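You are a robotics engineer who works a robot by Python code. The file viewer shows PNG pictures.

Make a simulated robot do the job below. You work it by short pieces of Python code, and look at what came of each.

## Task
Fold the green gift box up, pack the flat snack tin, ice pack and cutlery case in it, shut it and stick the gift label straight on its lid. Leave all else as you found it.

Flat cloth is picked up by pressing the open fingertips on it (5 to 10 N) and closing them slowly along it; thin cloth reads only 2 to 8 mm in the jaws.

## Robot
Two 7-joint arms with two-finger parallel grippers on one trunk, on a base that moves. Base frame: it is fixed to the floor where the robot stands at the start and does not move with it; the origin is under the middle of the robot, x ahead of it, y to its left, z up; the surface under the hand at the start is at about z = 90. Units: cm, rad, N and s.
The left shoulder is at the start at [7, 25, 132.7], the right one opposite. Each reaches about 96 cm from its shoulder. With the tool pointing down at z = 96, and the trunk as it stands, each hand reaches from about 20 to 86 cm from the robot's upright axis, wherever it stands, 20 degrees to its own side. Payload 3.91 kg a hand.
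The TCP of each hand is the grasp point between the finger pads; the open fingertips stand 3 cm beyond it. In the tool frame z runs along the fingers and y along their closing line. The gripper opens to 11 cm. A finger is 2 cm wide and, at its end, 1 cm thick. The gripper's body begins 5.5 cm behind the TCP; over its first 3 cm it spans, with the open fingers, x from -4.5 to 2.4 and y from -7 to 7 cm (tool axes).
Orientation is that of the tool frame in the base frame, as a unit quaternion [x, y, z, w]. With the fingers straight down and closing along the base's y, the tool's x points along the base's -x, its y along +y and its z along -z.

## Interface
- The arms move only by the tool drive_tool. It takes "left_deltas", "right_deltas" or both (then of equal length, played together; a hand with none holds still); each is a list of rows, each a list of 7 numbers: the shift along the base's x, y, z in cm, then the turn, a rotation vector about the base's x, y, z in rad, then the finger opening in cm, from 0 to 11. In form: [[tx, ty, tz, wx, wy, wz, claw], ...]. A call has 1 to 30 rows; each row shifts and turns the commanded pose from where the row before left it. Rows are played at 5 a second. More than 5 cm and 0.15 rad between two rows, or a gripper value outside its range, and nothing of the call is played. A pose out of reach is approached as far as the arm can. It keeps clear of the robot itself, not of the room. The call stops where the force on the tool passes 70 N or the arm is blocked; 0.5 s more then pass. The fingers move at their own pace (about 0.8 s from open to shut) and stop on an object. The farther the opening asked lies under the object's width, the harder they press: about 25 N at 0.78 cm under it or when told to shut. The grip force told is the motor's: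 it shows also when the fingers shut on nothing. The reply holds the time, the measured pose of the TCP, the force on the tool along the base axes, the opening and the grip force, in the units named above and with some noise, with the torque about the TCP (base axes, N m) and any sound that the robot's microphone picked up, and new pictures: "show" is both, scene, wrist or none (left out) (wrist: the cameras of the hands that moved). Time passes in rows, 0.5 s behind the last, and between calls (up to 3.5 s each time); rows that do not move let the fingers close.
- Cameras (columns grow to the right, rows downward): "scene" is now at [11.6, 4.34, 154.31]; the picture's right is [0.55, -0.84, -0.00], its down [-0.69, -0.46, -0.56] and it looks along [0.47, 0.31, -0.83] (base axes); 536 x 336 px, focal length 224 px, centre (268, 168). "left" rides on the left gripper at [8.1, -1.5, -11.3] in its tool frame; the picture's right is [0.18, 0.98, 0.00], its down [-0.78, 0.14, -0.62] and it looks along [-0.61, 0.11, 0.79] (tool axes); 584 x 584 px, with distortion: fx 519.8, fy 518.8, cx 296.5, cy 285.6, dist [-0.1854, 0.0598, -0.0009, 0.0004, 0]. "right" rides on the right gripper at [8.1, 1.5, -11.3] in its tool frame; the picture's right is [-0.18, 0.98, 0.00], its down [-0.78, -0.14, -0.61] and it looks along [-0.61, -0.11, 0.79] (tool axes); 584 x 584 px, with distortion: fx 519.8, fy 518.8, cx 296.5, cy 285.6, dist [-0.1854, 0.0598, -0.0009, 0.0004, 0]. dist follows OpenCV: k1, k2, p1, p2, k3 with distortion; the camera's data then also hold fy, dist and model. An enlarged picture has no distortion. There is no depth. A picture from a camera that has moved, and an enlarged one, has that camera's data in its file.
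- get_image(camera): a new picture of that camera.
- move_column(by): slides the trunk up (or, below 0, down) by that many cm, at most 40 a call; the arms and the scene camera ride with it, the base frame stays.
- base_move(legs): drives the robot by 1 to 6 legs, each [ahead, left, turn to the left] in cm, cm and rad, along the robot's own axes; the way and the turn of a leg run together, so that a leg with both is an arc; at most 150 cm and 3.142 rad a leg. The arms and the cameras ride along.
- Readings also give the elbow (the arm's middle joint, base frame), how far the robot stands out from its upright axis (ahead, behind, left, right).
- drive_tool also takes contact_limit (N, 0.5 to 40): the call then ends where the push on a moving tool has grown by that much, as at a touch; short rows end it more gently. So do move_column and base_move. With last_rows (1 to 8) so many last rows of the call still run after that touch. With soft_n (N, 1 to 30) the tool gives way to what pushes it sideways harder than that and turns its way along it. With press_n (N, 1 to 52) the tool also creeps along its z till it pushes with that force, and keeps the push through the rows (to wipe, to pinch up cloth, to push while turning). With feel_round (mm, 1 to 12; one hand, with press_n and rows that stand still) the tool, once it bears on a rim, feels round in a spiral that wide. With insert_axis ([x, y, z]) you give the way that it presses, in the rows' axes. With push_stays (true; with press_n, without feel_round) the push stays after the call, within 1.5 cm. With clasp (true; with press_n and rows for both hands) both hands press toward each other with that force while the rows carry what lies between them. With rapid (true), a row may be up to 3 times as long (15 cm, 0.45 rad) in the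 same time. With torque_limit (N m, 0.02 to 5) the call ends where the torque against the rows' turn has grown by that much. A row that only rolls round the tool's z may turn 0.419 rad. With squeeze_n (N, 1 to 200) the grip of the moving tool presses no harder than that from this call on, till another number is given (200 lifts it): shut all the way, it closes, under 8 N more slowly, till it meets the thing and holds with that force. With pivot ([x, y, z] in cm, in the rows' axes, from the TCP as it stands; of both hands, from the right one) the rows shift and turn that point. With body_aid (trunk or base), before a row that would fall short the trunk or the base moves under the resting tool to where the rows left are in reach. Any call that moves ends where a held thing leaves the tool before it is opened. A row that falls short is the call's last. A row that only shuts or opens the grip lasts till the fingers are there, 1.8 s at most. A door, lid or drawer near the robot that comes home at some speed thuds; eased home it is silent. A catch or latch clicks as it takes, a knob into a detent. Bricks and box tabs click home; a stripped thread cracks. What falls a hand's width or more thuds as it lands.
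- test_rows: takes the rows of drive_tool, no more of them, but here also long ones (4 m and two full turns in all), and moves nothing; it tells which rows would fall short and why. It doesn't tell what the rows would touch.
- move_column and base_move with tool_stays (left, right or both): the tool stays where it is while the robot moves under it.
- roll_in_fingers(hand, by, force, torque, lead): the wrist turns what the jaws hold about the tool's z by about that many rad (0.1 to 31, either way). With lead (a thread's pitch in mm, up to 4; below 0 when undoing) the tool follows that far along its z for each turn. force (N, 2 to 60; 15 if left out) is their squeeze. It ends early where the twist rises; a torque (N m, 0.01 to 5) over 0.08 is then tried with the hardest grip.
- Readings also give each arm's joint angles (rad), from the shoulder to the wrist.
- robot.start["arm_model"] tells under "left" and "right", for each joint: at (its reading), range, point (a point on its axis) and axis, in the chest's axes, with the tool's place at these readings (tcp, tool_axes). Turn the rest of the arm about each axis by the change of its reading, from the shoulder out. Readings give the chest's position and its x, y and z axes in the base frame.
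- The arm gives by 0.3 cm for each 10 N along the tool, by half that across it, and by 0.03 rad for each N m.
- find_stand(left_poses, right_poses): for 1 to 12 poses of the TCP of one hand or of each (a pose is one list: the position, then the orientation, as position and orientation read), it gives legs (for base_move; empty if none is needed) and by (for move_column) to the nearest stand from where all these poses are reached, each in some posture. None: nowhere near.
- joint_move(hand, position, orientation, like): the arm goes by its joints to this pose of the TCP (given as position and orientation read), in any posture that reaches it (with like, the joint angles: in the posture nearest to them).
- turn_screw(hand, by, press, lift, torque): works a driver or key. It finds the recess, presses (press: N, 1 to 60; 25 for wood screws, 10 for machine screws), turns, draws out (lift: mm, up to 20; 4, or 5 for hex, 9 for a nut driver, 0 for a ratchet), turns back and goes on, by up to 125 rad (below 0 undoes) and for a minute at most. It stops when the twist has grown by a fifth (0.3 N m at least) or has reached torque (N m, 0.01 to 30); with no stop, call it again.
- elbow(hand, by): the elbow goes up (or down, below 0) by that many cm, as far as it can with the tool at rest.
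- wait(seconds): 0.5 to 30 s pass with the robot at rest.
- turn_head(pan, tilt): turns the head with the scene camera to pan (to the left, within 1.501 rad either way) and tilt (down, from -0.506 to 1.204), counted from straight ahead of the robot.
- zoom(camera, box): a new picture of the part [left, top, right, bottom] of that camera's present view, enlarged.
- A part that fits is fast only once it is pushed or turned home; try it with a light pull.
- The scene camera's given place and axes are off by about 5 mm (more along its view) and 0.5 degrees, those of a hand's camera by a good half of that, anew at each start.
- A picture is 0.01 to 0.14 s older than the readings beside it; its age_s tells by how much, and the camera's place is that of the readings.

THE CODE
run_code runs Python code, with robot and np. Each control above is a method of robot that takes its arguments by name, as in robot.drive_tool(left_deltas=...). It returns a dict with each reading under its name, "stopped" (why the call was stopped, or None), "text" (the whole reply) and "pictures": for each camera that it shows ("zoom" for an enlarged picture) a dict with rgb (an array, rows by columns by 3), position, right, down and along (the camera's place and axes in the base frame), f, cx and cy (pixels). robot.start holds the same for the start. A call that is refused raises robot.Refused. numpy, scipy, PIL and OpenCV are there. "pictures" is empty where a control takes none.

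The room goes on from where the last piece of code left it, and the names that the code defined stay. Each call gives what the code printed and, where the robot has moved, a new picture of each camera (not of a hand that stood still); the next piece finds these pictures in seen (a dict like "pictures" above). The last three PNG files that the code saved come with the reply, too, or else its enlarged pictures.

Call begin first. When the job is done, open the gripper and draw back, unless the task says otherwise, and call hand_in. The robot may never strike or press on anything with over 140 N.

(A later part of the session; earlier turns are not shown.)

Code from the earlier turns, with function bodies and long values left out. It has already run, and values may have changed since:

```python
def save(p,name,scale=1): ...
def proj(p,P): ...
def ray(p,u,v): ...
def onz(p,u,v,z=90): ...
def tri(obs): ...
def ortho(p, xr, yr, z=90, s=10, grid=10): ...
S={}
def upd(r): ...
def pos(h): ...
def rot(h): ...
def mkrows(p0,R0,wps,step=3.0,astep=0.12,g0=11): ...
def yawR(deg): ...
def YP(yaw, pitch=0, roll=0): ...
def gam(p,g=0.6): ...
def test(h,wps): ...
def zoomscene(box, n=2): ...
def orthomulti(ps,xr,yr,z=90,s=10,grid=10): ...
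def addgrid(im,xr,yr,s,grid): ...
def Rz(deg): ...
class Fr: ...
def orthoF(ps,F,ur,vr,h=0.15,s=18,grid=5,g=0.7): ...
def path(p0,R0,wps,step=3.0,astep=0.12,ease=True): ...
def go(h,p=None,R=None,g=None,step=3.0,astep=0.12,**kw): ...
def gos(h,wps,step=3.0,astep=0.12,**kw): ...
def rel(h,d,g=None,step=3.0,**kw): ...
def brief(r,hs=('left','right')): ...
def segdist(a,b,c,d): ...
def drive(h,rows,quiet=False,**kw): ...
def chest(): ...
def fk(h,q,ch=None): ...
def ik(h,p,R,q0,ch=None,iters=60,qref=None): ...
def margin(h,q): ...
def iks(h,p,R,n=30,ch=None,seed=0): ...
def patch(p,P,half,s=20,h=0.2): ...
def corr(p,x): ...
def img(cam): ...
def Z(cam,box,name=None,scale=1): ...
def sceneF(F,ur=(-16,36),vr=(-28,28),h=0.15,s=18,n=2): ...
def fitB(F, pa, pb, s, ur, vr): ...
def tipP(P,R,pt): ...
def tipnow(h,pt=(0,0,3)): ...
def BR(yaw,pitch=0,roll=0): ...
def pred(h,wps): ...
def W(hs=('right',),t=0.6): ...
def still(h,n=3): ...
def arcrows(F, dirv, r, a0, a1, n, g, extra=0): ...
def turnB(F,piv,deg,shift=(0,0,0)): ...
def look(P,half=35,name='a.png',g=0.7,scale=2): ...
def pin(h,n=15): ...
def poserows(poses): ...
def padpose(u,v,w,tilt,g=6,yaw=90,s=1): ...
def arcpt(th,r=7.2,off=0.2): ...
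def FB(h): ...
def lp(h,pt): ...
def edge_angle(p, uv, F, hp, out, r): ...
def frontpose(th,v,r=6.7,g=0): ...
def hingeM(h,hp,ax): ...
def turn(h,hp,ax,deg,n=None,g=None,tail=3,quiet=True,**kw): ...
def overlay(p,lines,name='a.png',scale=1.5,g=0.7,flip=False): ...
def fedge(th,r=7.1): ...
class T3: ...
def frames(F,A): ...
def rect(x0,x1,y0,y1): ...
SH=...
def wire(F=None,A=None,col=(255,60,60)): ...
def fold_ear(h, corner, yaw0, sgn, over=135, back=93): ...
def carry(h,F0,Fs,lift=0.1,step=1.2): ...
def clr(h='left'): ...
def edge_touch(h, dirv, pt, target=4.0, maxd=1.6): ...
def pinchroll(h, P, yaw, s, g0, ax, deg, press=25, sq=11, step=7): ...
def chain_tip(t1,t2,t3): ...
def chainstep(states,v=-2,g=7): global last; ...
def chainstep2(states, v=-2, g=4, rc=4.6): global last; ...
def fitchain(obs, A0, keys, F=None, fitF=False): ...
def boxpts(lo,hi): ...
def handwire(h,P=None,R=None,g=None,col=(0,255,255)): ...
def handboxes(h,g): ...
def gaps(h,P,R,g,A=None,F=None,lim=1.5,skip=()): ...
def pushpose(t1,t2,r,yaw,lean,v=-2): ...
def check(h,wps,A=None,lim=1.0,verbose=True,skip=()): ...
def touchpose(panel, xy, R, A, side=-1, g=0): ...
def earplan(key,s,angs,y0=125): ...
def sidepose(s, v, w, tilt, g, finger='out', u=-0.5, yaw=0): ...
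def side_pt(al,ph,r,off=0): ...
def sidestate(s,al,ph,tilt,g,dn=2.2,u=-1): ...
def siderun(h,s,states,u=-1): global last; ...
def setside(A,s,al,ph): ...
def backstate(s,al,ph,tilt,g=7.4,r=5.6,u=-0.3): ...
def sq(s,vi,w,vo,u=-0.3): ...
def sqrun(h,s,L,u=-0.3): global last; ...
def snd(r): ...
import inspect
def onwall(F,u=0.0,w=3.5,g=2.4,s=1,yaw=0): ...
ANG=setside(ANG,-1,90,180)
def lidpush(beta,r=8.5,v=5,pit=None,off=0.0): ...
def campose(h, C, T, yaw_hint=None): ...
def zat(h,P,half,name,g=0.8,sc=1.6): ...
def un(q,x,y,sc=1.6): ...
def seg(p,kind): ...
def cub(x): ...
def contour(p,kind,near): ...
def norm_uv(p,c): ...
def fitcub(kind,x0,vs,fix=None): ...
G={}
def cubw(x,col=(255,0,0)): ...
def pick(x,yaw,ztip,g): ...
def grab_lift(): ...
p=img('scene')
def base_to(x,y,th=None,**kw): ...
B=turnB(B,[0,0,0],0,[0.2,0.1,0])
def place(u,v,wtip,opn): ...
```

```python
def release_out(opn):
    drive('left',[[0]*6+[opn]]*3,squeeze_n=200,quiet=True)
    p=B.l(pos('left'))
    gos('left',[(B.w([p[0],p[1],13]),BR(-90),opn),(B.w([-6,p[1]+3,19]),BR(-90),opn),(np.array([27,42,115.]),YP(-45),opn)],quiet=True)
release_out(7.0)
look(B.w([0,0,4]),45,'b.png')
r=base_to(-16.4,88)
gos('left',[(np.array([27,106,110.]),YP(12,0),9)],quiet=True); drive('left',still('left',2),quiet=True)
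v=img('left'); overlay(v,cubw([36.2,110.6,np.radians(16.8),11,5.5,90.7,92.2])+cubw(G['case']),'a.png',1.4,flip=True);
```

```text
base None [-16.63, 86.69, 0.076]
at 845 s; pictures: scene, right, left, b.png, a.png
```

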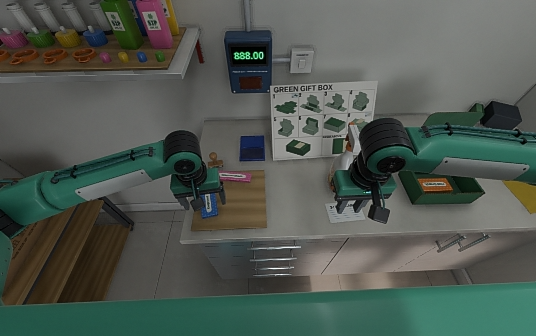

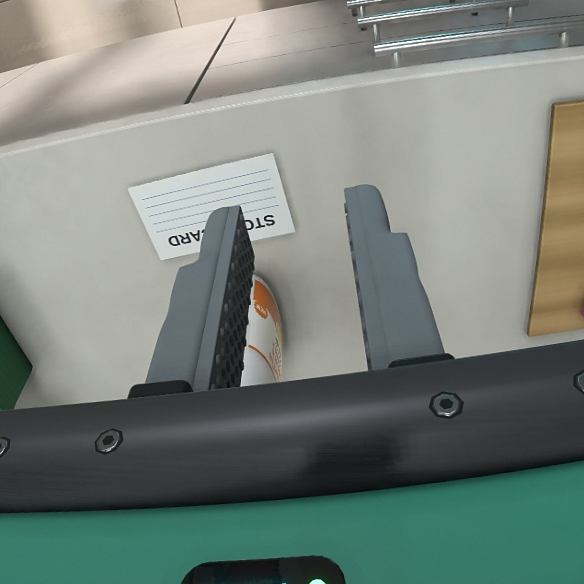

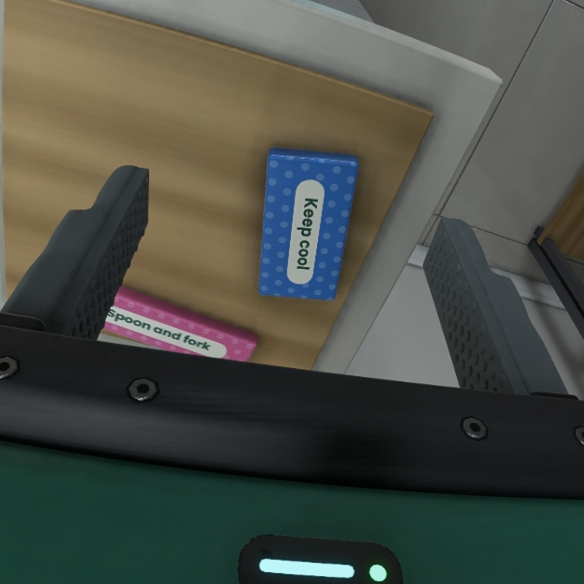

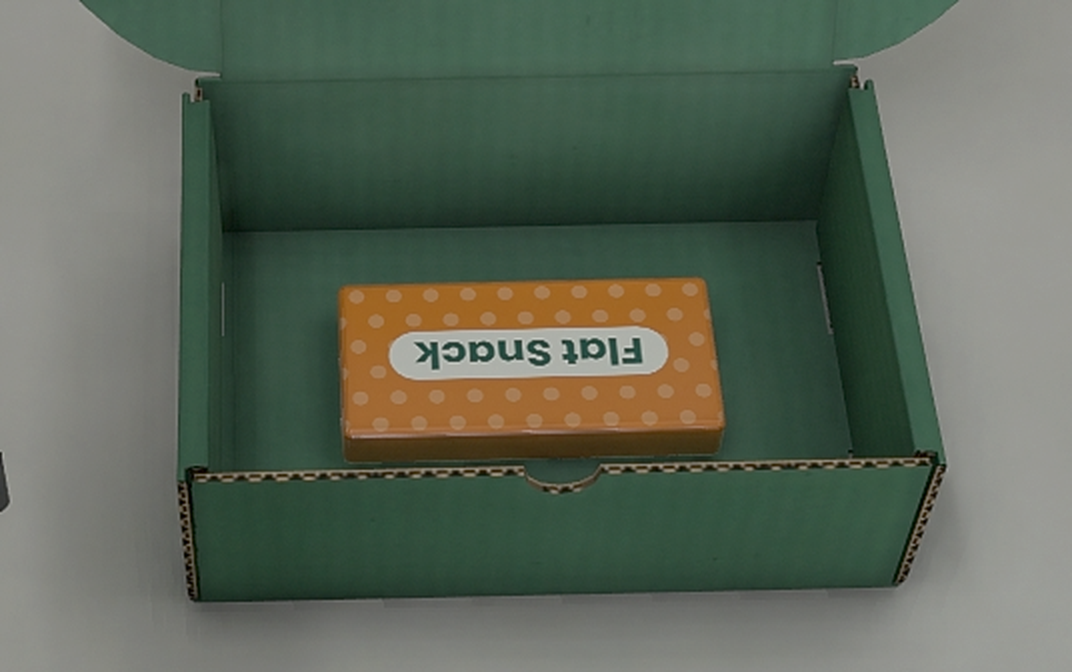

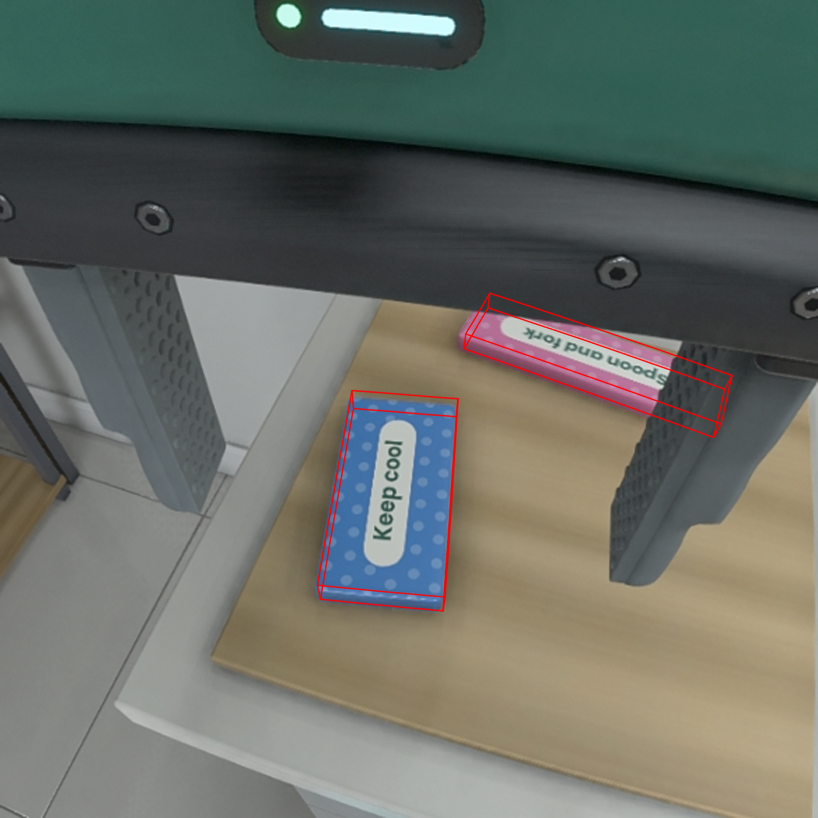

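```python
r=pick([36.05,110.55],16.8,91.0,7.8)
z0=grab_lift()
if 5<S['left_grip_width']<6:
    r=gos('left',[(np.array([23,99,114.]),YP(-86),0)],quiet=True)
    r=base_to(-12.5,32)
overlay(look(B.w([0,0,8]),65,None),wire(),'z2.png',2); print(pos('left'),S['right_elbow'],S['left_grip_width'])
```

```text
t=849.5 stop=None
 left p=[ 36.09 110.53  93.95] z=[ 0.    0.01 -1.  ] y=[-0.29  0.96  0.01] F=[-0.2, -0.2, -0.7] T=[0.01, -0.02, 0.0] w=7.85 g=0.0 el=[ 12. 138. 121.]
t=851.5 stop=None
 left p=[ 36.11 110.53  93.98] z=[-0.    0.01 -1.  ] y=[-0.29  0.96  0.01] F=[0.1, -1.0, 0.1] T=[0.03, -0.03, 0.03] w=5.54 g=14.4 el=[ 12. 138. 121.]
held 5.54 [-0.48, -0.15, -0.76] [0.02, 0.01, 0.01]
base None [-12.66, 31.45, 0.083]
[ 27.36  43.68 114.25] [23.33, -22.89, 135.46] 5.54
at 862 s; pictures: scene, right, left, z2.png
```

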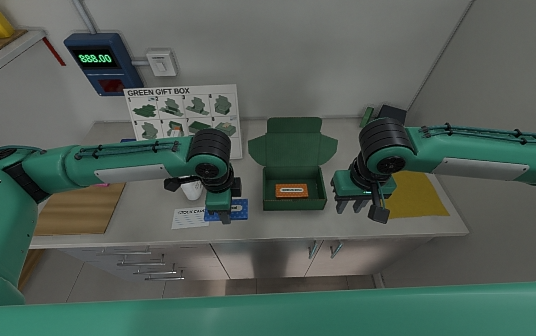

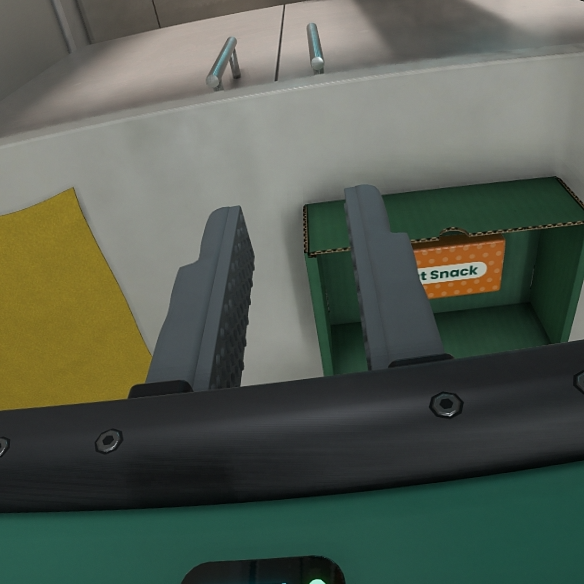

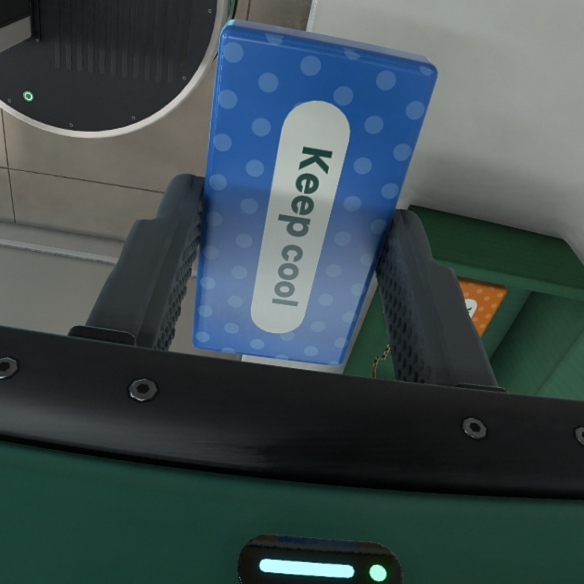

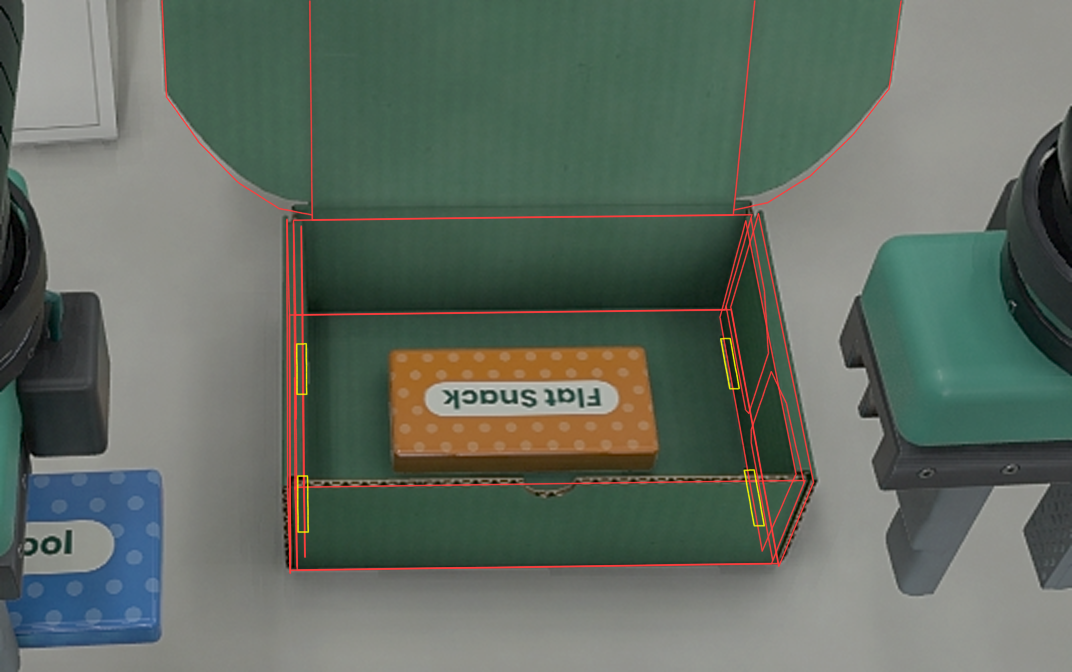

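```python
r=place(0.45,0.1,2.4,7.0)
if r is not None and 'force' in str(r['stopped']):
    release_out(6.9)
    look(B.w([0,0,4]),45,'b.png')
    r=base_to(-16.4,88)
    gos('left',[(np.array([37,104,108.]),YP(0,0),9)],quiet=True); drive('left',still('left',2),quiet=True)
    v=img('left'); xc=G['case'].copy(); xc[5]=90.7
    xc=fitcub('case',xc,[v],fix=100) if False else xc
    overlay(v,cubw(xc),'a.png',1.4,flip=True);
```

```text
check left ikerr 0.0 elbow y 58 bottle 17 {}
[0.46 0.39 3.32] [-0.21 -0.09 -0.7 ]
t=869.7 stop=stopped in row 10 (left hand): the force on the tool changed by as much as was asked; the commanded pose now lies on the row's line, as far along as the tool got
 left p=[46.64 25.47 95.48] z=[ 0.  0. -1.] y=[1.   0.06 0.  ] F=[0.5, -0.1, 0.3] T=[0.07, -0.04, -0.02] w=5.54 g=14.8 el=[ 28.  57. 123.]
stopped in row 10 (left hand): the force on the tool changed by as much as was asked; the commanded pose now lies on the row's line, as far along as the tool got [0.48 0.33 2.48] [ 0.49 -0.13  0.3 ]
base None [-16.33, 88.85, 0.087]
at 880 s; pictures: scene, right, left, b.png, a.png
```

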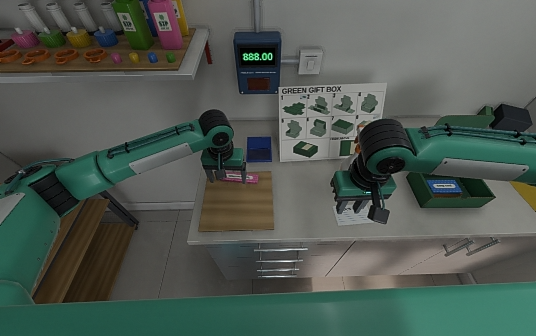

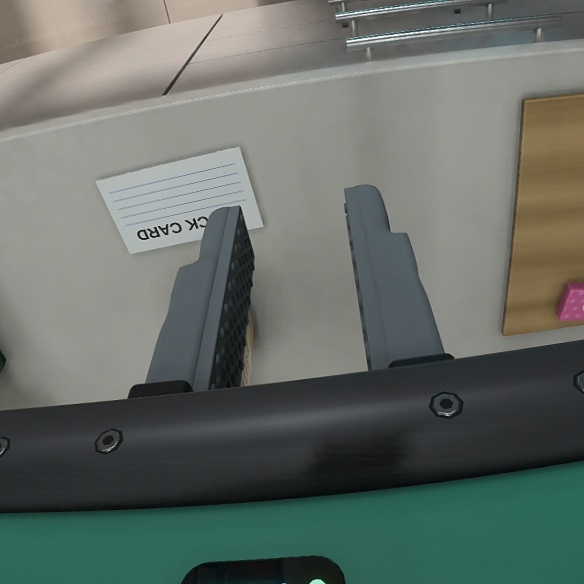

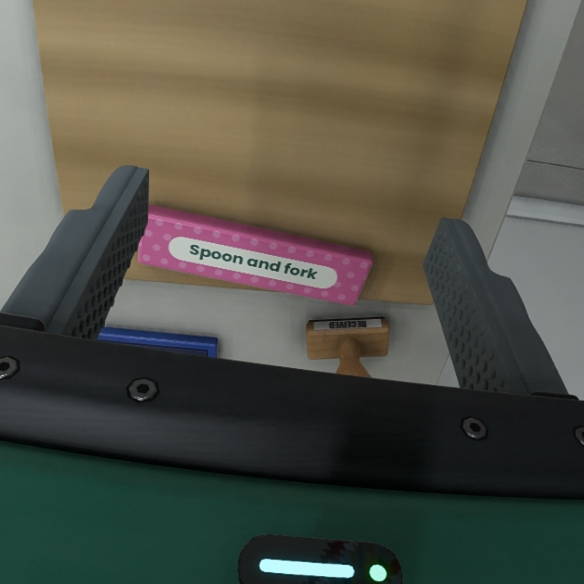

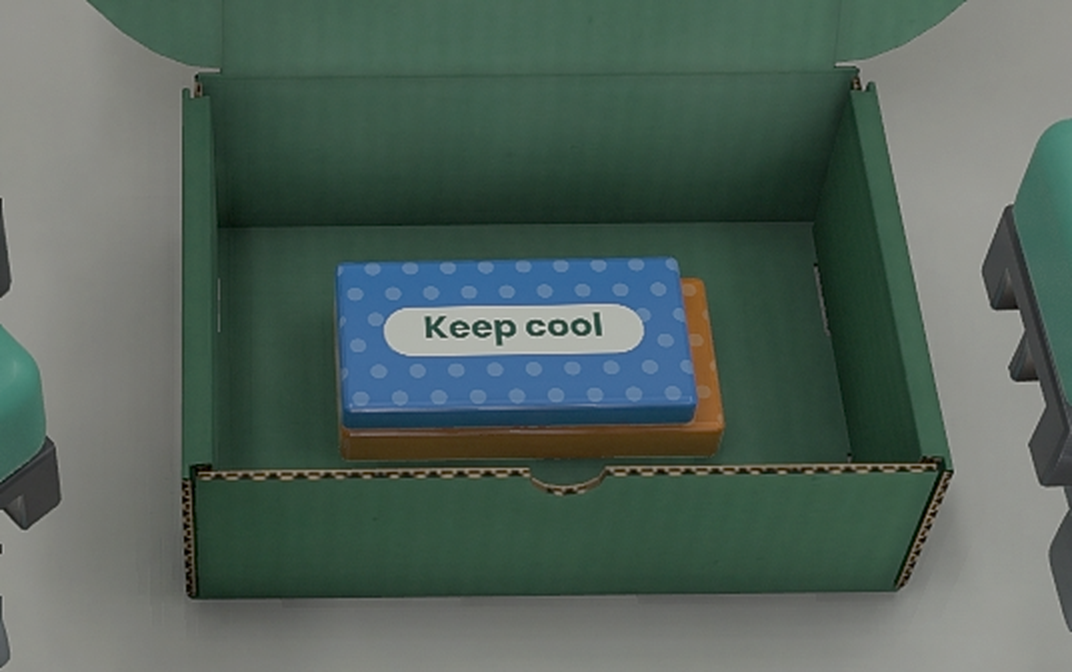

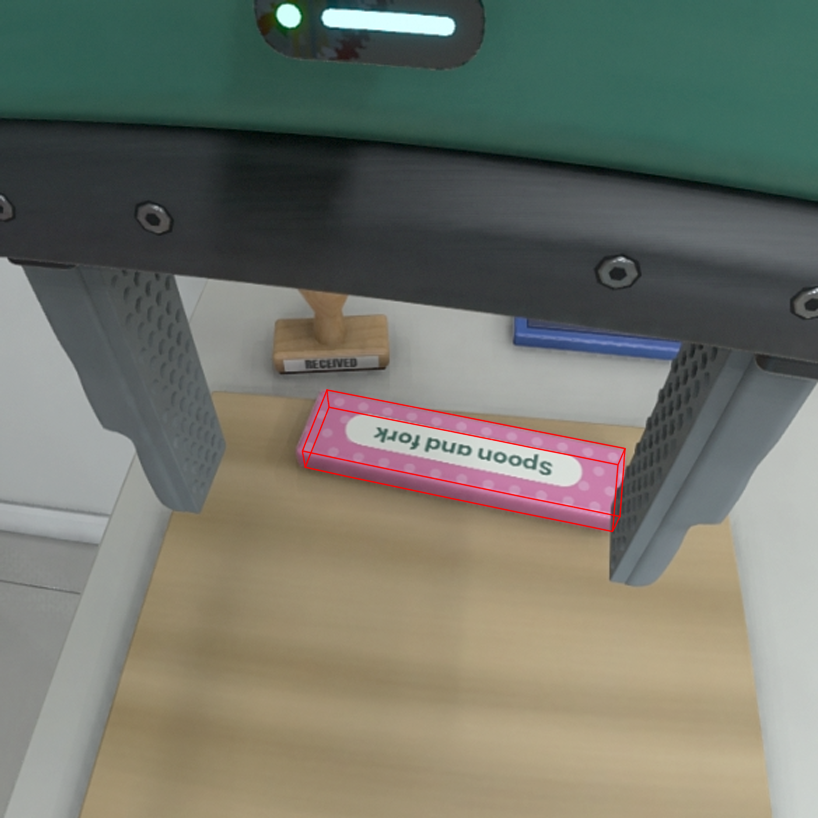

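```python
gos('left',[(np.array([44,104,106.]),YP(-93),6.2)],quiet=True)
r=pick([48.35,103.55],86.8-180,91.0,6.2)
z0=grab_lift()
if 3.3<S['left_grip_width']<4.3:
    r=gos('left',[(np.array([23,100,114.]),YP(-86),0)],quiet=True)
    r=base_to(-12.5,32)
overlay(look(B.w([0,0,8]),65,None),wire(),'z2.png',2); print(pos('left'),S['right_elbow'],S['left_grip_width'])
```

```text
t=888.4 stop=None
 left p=[ 48.47 103.61  93.81] z=[-0.01 -0.   -1.  ] y=[ 1.   -0.06 -0.01] F=[-0.1, 0.0, -0.3] T=[-0.03, 0.02, 0.01] w=6.26 g=0.1 el=[ 22. 127. 123.]
t=890.4 stop=None
 left p=[ 48.51 103.6   93.8 ] z=[-0. -0. -1.] y=[ 1.   -0.06 -0.  ] F=[-1.0, -0.1, 1.2] T=[-0.02, 0.01, 0.01] w=3.95 g=14.4 el=[ 22. 127. 124.]
held 3.95 [0.06, 0.19, -0.55] [0.0, 0.02, -0.01]
base None [-12.55, 31.79, 0.076]
[ 26.6   42.55 114.15] [22.6, -22.76, 135.67] 3.95
at 900 s; pictures: scene, right, left, z2.png
```

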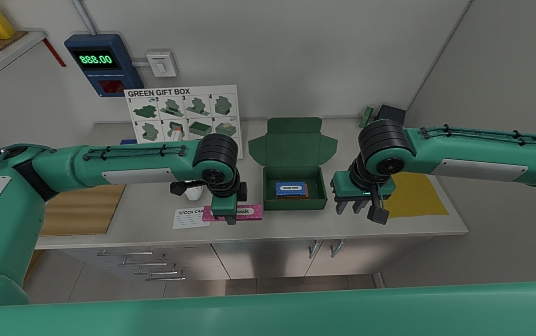

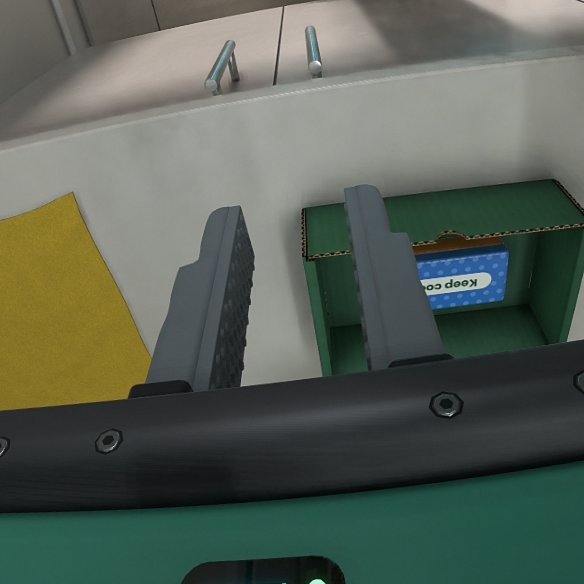

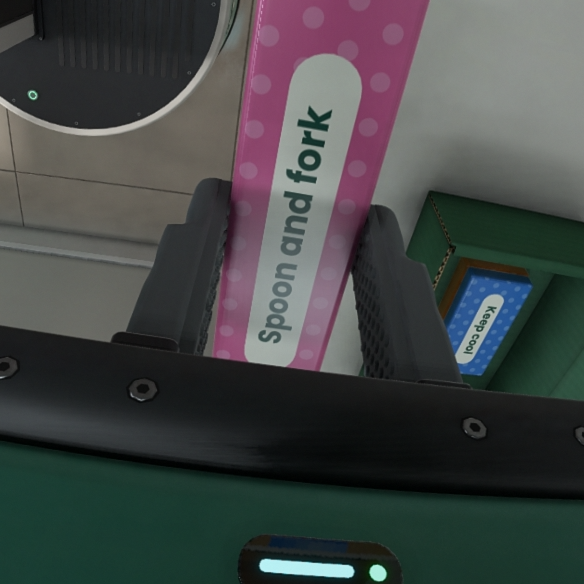

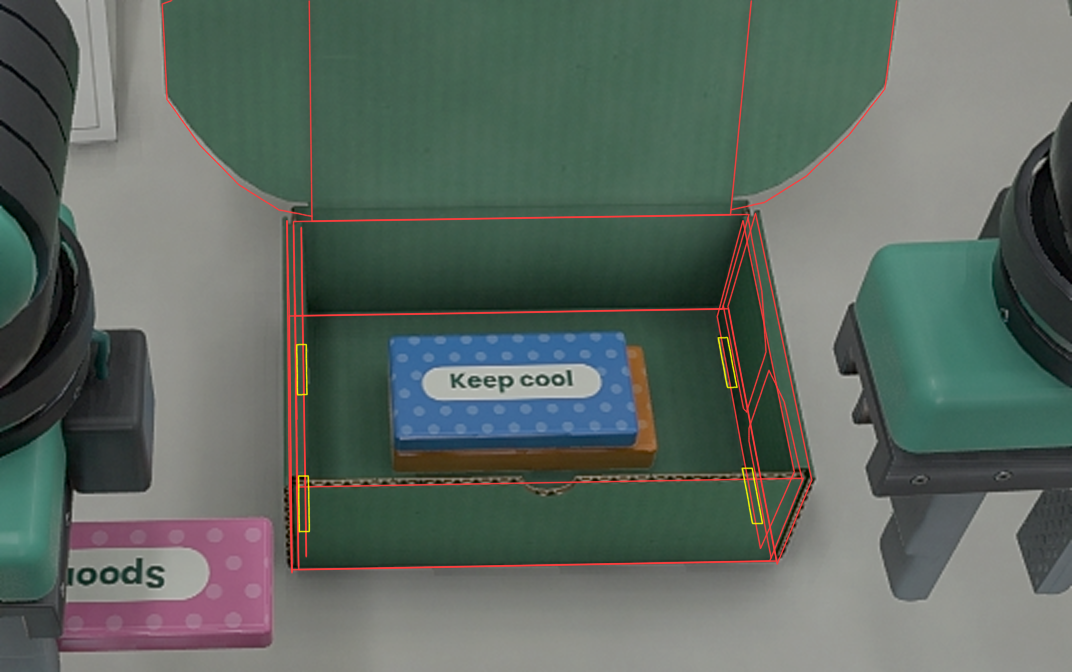

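```python
r=place(0.5,-0.1,3.6,5.4)
if r is not None and 'force' in str(r['stopped']):
    release_out(5.4)
overlay(look(B.w([0,0,10]),60,None),wire(),'z2.png',2); print(SH['dl'],SH['tuck'],SH['lid'])
```

```text
check left ikerr 0.0 elbow y 57 bottle 18 {}
[0.47 0.03 4.68] [-0.25  0.82 -0.8 ]
t=907.4 stop=stopped in row 10 (left hand): the force on the tool changed by as much as was asked; the commanded pose now lies on the row's line, as far along as the tool got
 left p=[46.52 25.14 96.62] z=[-0. -0. -1.] y=[ 1.    0.07 -0.  ] F=[-1.5, 0.7, 1.0] T=[0.05, 0.05, 0.04] w=3.95 g=14.8 el=[ 28.  57. 123.]
stopped in row 10 (left hand): the force on the tool changed by as much as was asked; the commanded pose now lies on the row's line, as far along as the tool got [ 0.32 -0.    3.62] [-1.45  0.79  1.  ]
[(0, -0.25), (1.5, -0.6), (3.3, -1.9), (5, -3.9), (6.35, -6.1), (6.35, -10.55), (0, -12.8)] [(0, -9.2), (4.6, -9.2), (6, -8.6), (6.6, -7.2), (6.6, 7.2), (6, 8.6), (4.6, 9.2), (0, 9.2)] [(0, -9.6), (13.4, -9.6), (13.4, 9.6), (0, 9.6), (0, -9.6)]
at 912 s; pictures: scene, left, z2.png
```

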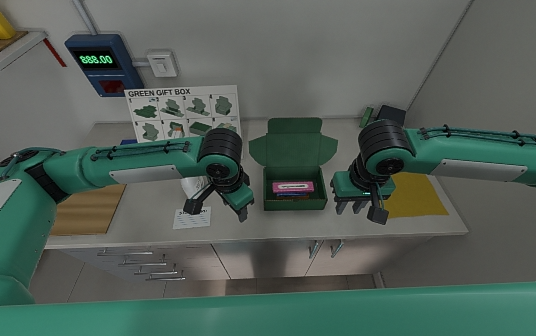

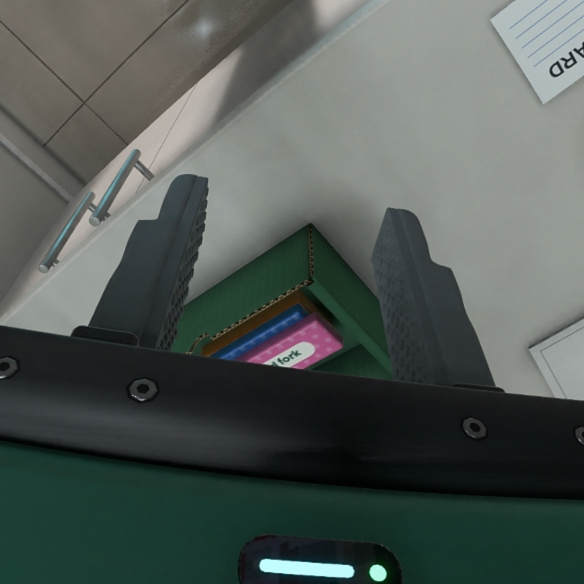

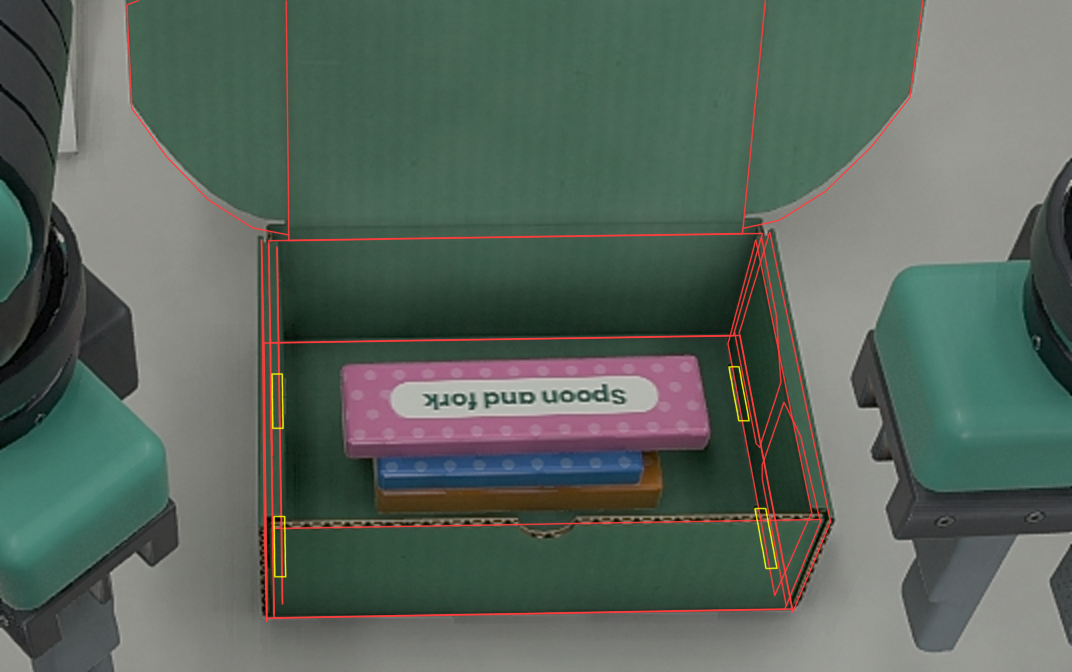

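```python
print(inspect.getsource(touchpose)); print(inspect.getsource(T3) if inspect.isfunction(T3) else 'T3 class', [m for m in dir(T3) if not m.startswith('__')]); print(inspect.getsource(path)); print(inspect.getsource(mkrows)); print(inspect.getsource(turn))
f=frames(B,ANG); print(B.l(f['dr']([[0,0,0]])[0]),B.l(f['dr']([[5,7,0]])[0]),B.l(f['dr']([[5,7,1]])[0]),B.l(f['dl']([[5,-7,0]])[0]), SH['dr'])
```

```text
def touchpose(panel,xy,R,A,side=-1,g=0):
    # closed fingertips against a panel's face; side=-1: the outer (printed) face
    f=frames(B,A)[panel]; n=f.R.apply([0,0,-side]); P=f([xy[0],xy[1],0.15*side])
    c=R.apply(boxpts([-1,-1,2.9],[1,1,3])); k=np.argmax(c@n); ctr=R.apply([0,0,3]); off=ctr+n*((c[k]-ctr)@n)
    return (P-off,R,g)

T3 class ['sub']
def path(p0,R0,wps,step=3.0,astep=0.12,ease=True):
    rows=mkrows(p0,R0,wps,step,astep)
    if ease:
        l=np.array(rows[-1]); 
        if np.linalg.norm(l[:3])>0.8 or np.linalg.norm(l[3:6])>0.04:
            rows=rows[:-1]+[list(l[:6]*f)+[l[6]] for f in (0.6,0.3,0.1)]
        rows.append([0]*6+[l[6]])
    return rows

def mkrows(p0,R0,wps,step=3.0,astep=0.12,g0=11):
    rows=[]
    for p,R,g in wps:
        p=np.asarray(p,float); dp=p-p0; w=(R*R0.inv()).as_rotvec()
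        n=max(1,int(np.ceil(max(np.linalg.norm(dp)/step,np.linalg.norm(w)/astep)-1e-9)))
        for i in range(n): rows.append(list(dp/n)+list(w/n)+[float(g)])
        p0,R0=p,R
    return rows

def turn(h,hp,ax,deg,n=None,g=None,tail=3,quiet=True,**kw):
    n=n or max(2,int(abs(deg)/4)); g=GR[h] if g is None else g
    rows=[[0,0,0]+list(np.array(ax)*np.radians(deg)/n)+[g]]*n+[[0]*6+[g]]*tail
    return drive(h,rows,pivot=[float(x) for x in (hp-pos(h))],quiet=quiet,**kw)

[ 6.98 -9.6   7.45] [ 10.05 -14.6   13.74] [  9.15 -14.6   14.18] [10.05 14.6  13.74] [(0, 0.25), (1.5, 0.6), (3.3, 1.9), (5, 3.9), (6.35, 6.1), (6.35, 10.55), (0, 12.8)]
at 912 s; pictures: none, as the robot has not moved
```

```python
wl=[onwall(B,-3.5,10,2.4),onwall(B,-3.5,4.2,2.4)]
c=check('left',wl)
if c[2]>11 and c[0]<0.3:
    gos('left',wl[:1],quiet=True); gos('left',wl[1:],step=1.5,quiet=True)
    r=drive('left',[[0]*7]*4,squeeze_n=25); print(FB('left'))
def flapplan(key,s,angs,lid0,d=4.7,rr=7.2,fl=0.6):
    out=[]
    for e in angs:
        A=dict(ANG); A[key]=e; A['lid']=lid0+fl*np.interp(e,[0,20,40,60,90,110,130,150],[0,15,25,18,5,-5,-13,-18])
        yaw=np.interp(e,[0,50,90,135],[122,100,85,60])*-s; pit=np.interp(e,[0,90,135],[50,55,60])
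        p=touchpose(key,(d,-s*rr),BR(yaw,pit),A); A[key]=max(e,0); out.append(p)
        g={k:v for k,v in gaps('left' if s>0 else 'right',*p,A=A,lim=1.0).items() if not k.endswith('/'+key) or k[:3] not in('tip',)}
        if g: print(e,g)
    return out
angs=[-25,0,15,30,45,60,75,90,100,110,120,130]
B0=B
for deg in (3.5,-15,-30):
    B=Fr(46.5,27,deg); print(deg)
    pe=flapplan('dr',-1,angs,-25)
    pre=[(B.w([0,-24,24]),BR(60,30),0),(pe[0][0]+B.d([0,-4,3]),pe[0][1],0),pe[0]]
    check('right',pre); check('right',pre+pe,lim=-5); pred('right',pre+pe[5::6])
B=B0
```

```text
check left ikerr 0.0 elbow y 69 bottle 15 {'tip1/sl': 0.7, 'tip-1/sl2': 0.7, 'fin1/sl': 0.7, 'fin-1/sl2': 0.7}
t=917.4 stop=None
 left p=[42.18 35.51 97.25] z=[ 0.01  0.   -1.  ] y=[-0.05  1.   -0.  ] F=[-0.5, -1.2, -0.9] T=[-0.05, -0.08, -0.01] w=0.88 g=24.9 el=[ 24.  68. 120.]
[-0.57 -1.17 -0.9 ]
3.5
0 {'fin1/dr': 0.0, 'fin-1/dr': 1.0}
15 {'fin1/dr': 0.6}
check right ikerr 5.4 elbow y -27 bottle 52 {'tip1/dr': 0.9, 'tip-1/dr': 0.9}
check right ikerr 5.4 elbow y -27 bottle 45 {}
 pred right err 0.00 q [ 1.21  1.19 -1.41  1.84  1.63 -0.96 -0.47] elbow [ 15. -28. 136.] wrist [ 44.  -5. 130.] bottle 69.9
 pred right err 0.77 q [ 1.26  0.31 -1.35  0.21  2.07 -1.85 -2.21] elbow [ 34.  -0. 130.] wrist [ 70.  -3. 120.] bottle 64.9
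 pred right err 1.38 q [ 1.21  0.3  -1.3   0.31  2.05 -1.76 -2.14] elbow [ 34.  -0. 128.] wrist [ 69.   1. 117.] bottle 62.9
 pred right err 0.00 q [ 0.97  0.81 -1.18  1.27  2.15 -1.2  -1.52] elbow [ 23. -19. 126.] wrist [ 56.  -3. 118.] bottle 66.5
 pred right err 0.00 q [ 0.91  0.89 -1.28  1.61  1.91 -0.47 -0.9 ] elbow [ 20. -21. 125.] wrist [ 47.   3. 117.] bottle 59.8
-15
0 {'fin1/dr': 0.0, 'fin-1/dr': 1.0}
15 {'fin1/dr': 0.6}
check right ikerr 0.0 elbow y -28 bottle 54 {'tip1/dr': 0.9, 'tip-1/dr': 0.9}
check right ikerr 0.0 elbow y -28 bottle 47 {}
 pred right err 0.00 q [ 1.19  1.34 -1.48  2.16  1.26 -0.88  0.17] elbow [ 10. -31. 137.] wrist [ 34.  -3. 130.] bottle 68.8
 pred right err 0.00 q [ 1.12  0.81 -1.35  1.05  2.24 -1.4  -1.75] elbow [ 25. -18. 129.] wrist [ 60.  -9. 120.] bottle 73.1
 pred right err 0.00 q [ 1.1   0.71 -1.36  0.98  2.23 -1.36 -1.76] elbow [ 27. -15. 127.] wrist [ 61.  -5. 117.] bottle 69.5
 pred right err 0.00 q [ 0.98  1.05 -1.37  1.64  2.18 -0.74 -1.27] elbow [ 17. -25. 130.] wrist [ 46.  -4. 118.] bottle 67.4
 pred right err 0.00 q [ 0.86  0.99 -1.33  1.85  0.77 -0.32  0.37] elbow [ 17. -24. 126.] wrist [ 39.   4. 117.] bottle 59.3
-30
0 {'fin1/dr': 0.0, 'fin-1/dr': 1.0}
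15 {'fin1/dr': 0.6}
check right ikerr 0.0 elbow y -29 bottle 54 {'tip1/dr': 0.9, 'tip-1/dr': 0.9}
check right ikerr 0.0 elbow y -29 bottle 47 {}
 pred right err 0.00 q [ 1.17  1.35 -1.52  2.39  0.9  -0.99  0.75] elbow [  9. -31. 137.] wrist [ 26.   1. 130.] bottle 66.6
 pred right err 0.00 q [ 1.07  1.07 -1.42  1.45  2.3  -1.04 -1.55] elbow [ 18. -26. 132.] wrist [ 50. -11. 120.] bottle 74.4
 pred right err 0.00 q [ 1.05  0.96 -1.43  1.36  2.28 -1.   -1.55] elbow [ 20. -23. 129.] wrist [ 52.  -8. 117.] bottle 71.0
 pred right err 0.00 q [ 1.1   1.18 -1.63  1.9   1.95 -0.34 -0.87] elbow [ 15. -28. 133.] wrist [ 38.  -3. 118.] bottle 67.0
 pred right err 0.00 q [ 0.58  0.96 -1.06  2.01  0.24 -0.61  0.85] elbow [ 13. -23. 121.] wrist [ 34.   7. 117.] bottle 57.9
at 917 s; pictures: scene, left
```

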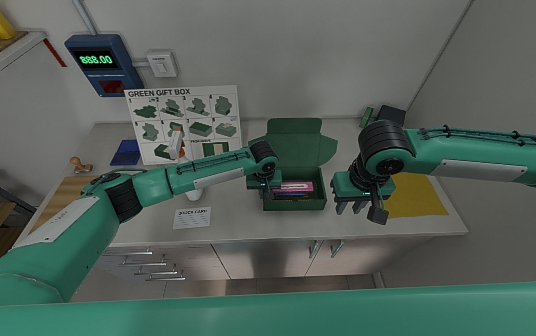

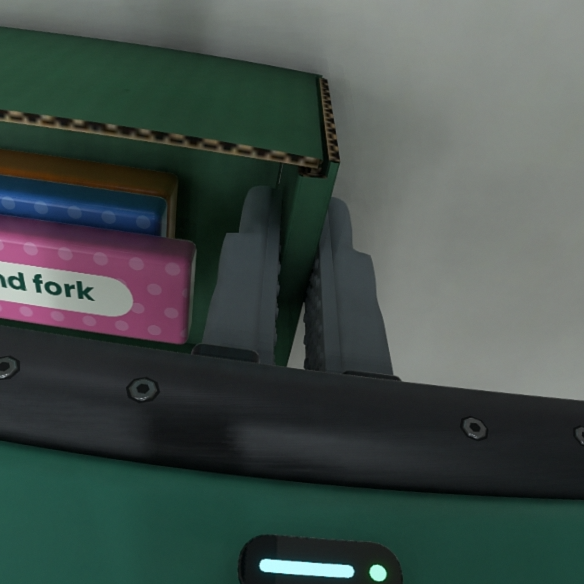

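```python
def flapplan(key,s,angs,lid0,d=4.7,rr=7.2,fl=0.6):
    out=[]
    for e in angs:
        A=dict(ANG); A[key]=e; A['lid']=lid0+fl*np.interp(e,[0,20,40,60,90,110,130,150],[0,15,25,18,5,-5,-13,-18])
        yaw=np.interp(e,[0,50,90,135],[122,105,92,80])*-s; pit=np.interp(e,[0,70,135],[52,40,38])
        p=touchpose(key,(d,-s*rr),BR(yaw,pit),A); A[key]=max(e,0); out.append(p)
        g={k:v for k,v in gaps('left' if s>0 else 'right',*p,A=A,lim=1.0).items() if not k.endswith('/'+key) or k[:3] not in('tip',)}
        if g: print(e,g)
    return out
def moveB(h,F1,n=6):
    global B
    F0=B; Fs=[Fr(B.o[0]+(F1.o[0]-B.o[0])*k,B.o[1]+(F1.o[1]-B.o[1])*k,B.deg+(F1.deg-B.deg)*k) for k in np.linspace(0,1,n+1)[1:]]
    p=F0.l(pos(h)); Rl=F0.R.inv()*rot(h)
    c=check(h,[(F.w(p),F.R*Rl,0) for F in Fs],lim=-9)
    if c[0]>0.3 or c[1]<-30 or c[2]<11: print('not safe'); return False
    r=carry(h,F0,Fs,lift=0.0,step=0.8); B=Fs[-1]
    drive(h,[[0,0,-0.15,0,0,0,0]]+[[0]*7]*2,quiet=True); print(FB(h)); return not r['bad']
ok=moveB('left',Fr(45.5,27.5,-15),4)
pe=flapplan('dr',-1,angs,-25)
pre=[(np.array([40,6,114.]),BR(60,25),0),(pe[0][0]+B.d([0,-3,4]),pe[0][1],0),pe[0]]
c=check('right',pre); c2=check('right',pre+pe,lim=-5); pred('right',pre+pe[5::6]); test('right',pre+pe)
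if ok and c[0]<0.3 and c2[1]>-30.5 and all(v>0.5 for v in c[3].values()):
    r=gos('right',pre)
overlay(look(B.w([3,-3,12]),65,None),wire(),'z2.png',2); overlay(img('right'),wire(),'a.png',1.4);
```

```text
check left ikerr 0.0 elbow y 70 bottle 13 {}
t=920.7 stop=None
 left p=[44.84 38.52 97.26] z=[-0. -0. -1.] y=[ 0.26  0.97 -0.  ] F=[-1.1, -0.7, 3.6] T=[0.02, 0.21, 0.07] w=0.88 g=25.0 el=[ 25.  69. 122.]
[-0.9  -1.28  3.3 ]
0 {'fin1/dr': 0.1}
15 {'fin1/dr': 0.6}
30 {'fin1/dr': 0.9}
check right ikerr 0.0 elbow y -27 bottle 54 {'tip-1/dr': 0.4, 'tip1/dr': 0.4}
check right ikerr 0.0 elbow y -27 bottle 46 {}
 pred right err 0.00 q [ 1.22  1.26 -1.47  2.16  1.24 -1.01  0.25] elbow [ 13. -29. 137.] wrist [ 34.   0. 131.] bottle 65.7
 pred right err 0.00 q [ 1.1   0.81 -1.32  1.1   2.26 -1.39 -1.72] elbow [ 25. -19. 129.] wrist [ 59.  -8. 120.] bottle 72.1
 pred right err 0.00 q [ 1.07  0.73 -1.33  1.01  2.24 -1.35 -1.76] elbow [ 26. -16. 127.] wrist [ 60.  -5. 116.] bottle 69.3
 pred right err 0.00 q [ 1.11  1.02 -1.46  1.68  1.94 -0.85 -1.07] elbow [ 19. -24. 132.] wrist [ 47.  -1. 122.] bottle 64.3
 pred right err 0.00 q [ 1.23  0.93 -1.6   1.76  1.51 -0.68 -0.33] elbow [ 23. -22. 133.] wrist [ 45.   6. 123.] bottle 57.4
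every row is in reach
at 921 s; pictures: scene, left, z2.png, a.png
```

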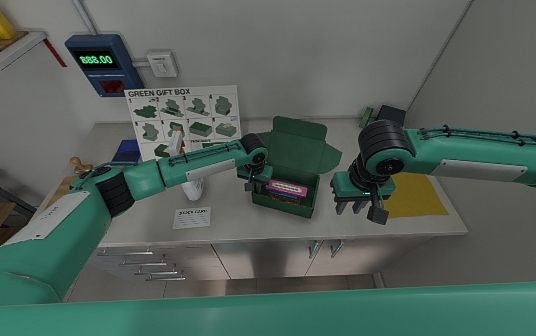

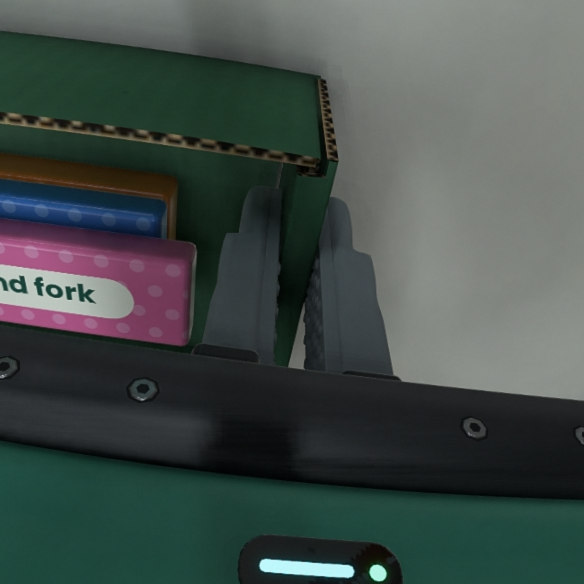

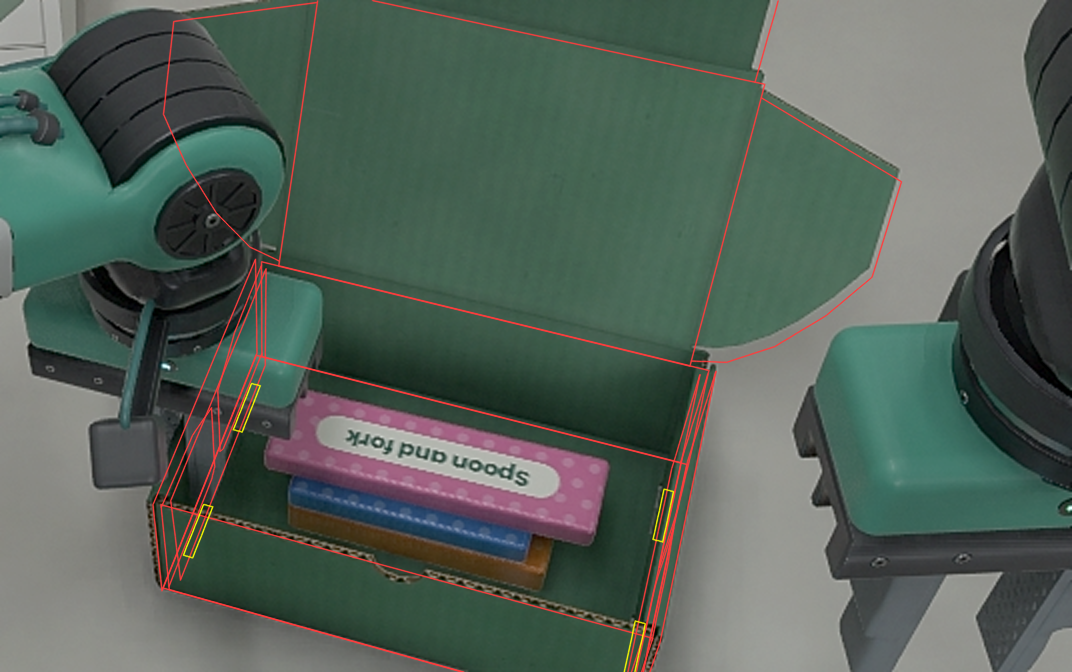

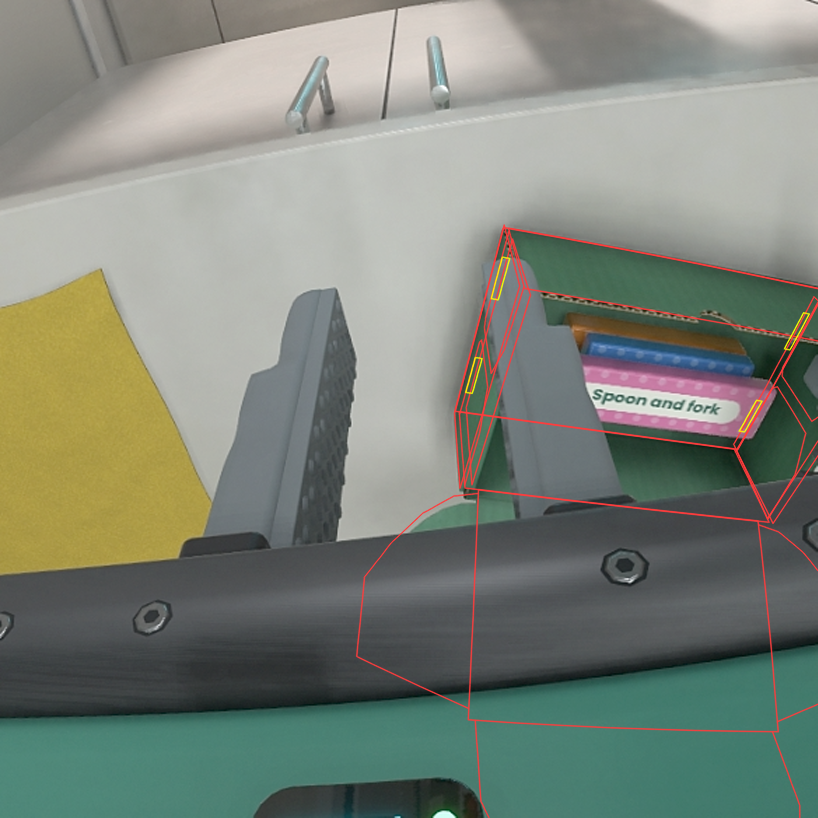

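```python
pre=[(np.array([40,4,114.]),BR(60,25),0),(pe[0][0]+B.d([-5,-6,6]),BR(100,42),0),(pe[0][0]+B.d([0.5,-3,3]),pe[0][1],0),pe[0]]
c=check('right',pre)
if c[0]<0.3 and c[1]>-30.5 and all(v>0.5 for v in c[3].values()):
    r=gos('right',pre)
    ims=[]
    for i0,i1 in ((0,4),(4,7)):
        r=drive('right',poserows(pe[i0:i1+1])+still('right',2),quiet=True); print(angs[i1],FB('right'),FB('left'))
        A=dict(ANG); A['dr']=angs[i1]; A['lid']=-25+0.6*np.interp(angs[i1],[0,20,40,60,90,110,130,150],[0,15,25,18,5,-5,-13,-18])
        ims.append(overlay(img('right'),wire(A=A),None,1.2,flip=True))
        if r['bad'] or np.linalg.norm(FB('right'))>7: break
    save(np.hstack(ims),'a.png'); overlay(look(B.w([3,-3,12]),65,None),wire(A=A),'z2.png',2)
```

```text
check right ikerr 0.0 elbow y -28 bottle 54 {'tip-1/dr': 0.6, 'tip1/dr': 0.5}
at 921 s; pictures: none, as the robot has not moved
```

```python
r=gos('right',pre)
ims=[]
if not r['bad']:
    for i0,i1 in ((0,4),(4,7)):
        r=drive('right',poserows(pe[i0:i1+1])+still('right',2),quiet=True); print(angs[i1],FB('right'),FB('left'))
        A=dict(ANG); A['dr']=angs[i1]; A['lid']=-25+0.6*np.interp(angs[i1],[0,20,40,60,90,110,130,150],[0,15,25,18,5,-5,-13,-18])
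        ims.append(overlay(img('right'),wire(A=A),None,1.2,flip=True))
        if r['bad'] or np.linalg.norm(FB('right'))>7: break
    save(np.hstack(ims),'a.png'); overlay(look(B.w([3,-3,12]),65,None),wire(A=A),'z2.png',2)
```

```text
t=926.4 stop=None
 right p=[ 55.46   9.23 104.33] z=[-0.23  0.76 -0.61] y=[-0.96 -0.29 -0.  ] F=[-0.1, 0.8, 0.7] T=[-0.01, -0.01, -0.01] w=0.00 g=18.4 el=[ 25. -16. 127.]
45 [ 2.85 -2.14 -1.1 ] [-1.21  2.58  5.2 ]
90 [ 0.46 -2.88 -0.5 ] [-1.22  1.85  5.1 ]
at 929 s; pictures: scene, right, a.png, z2.png
```

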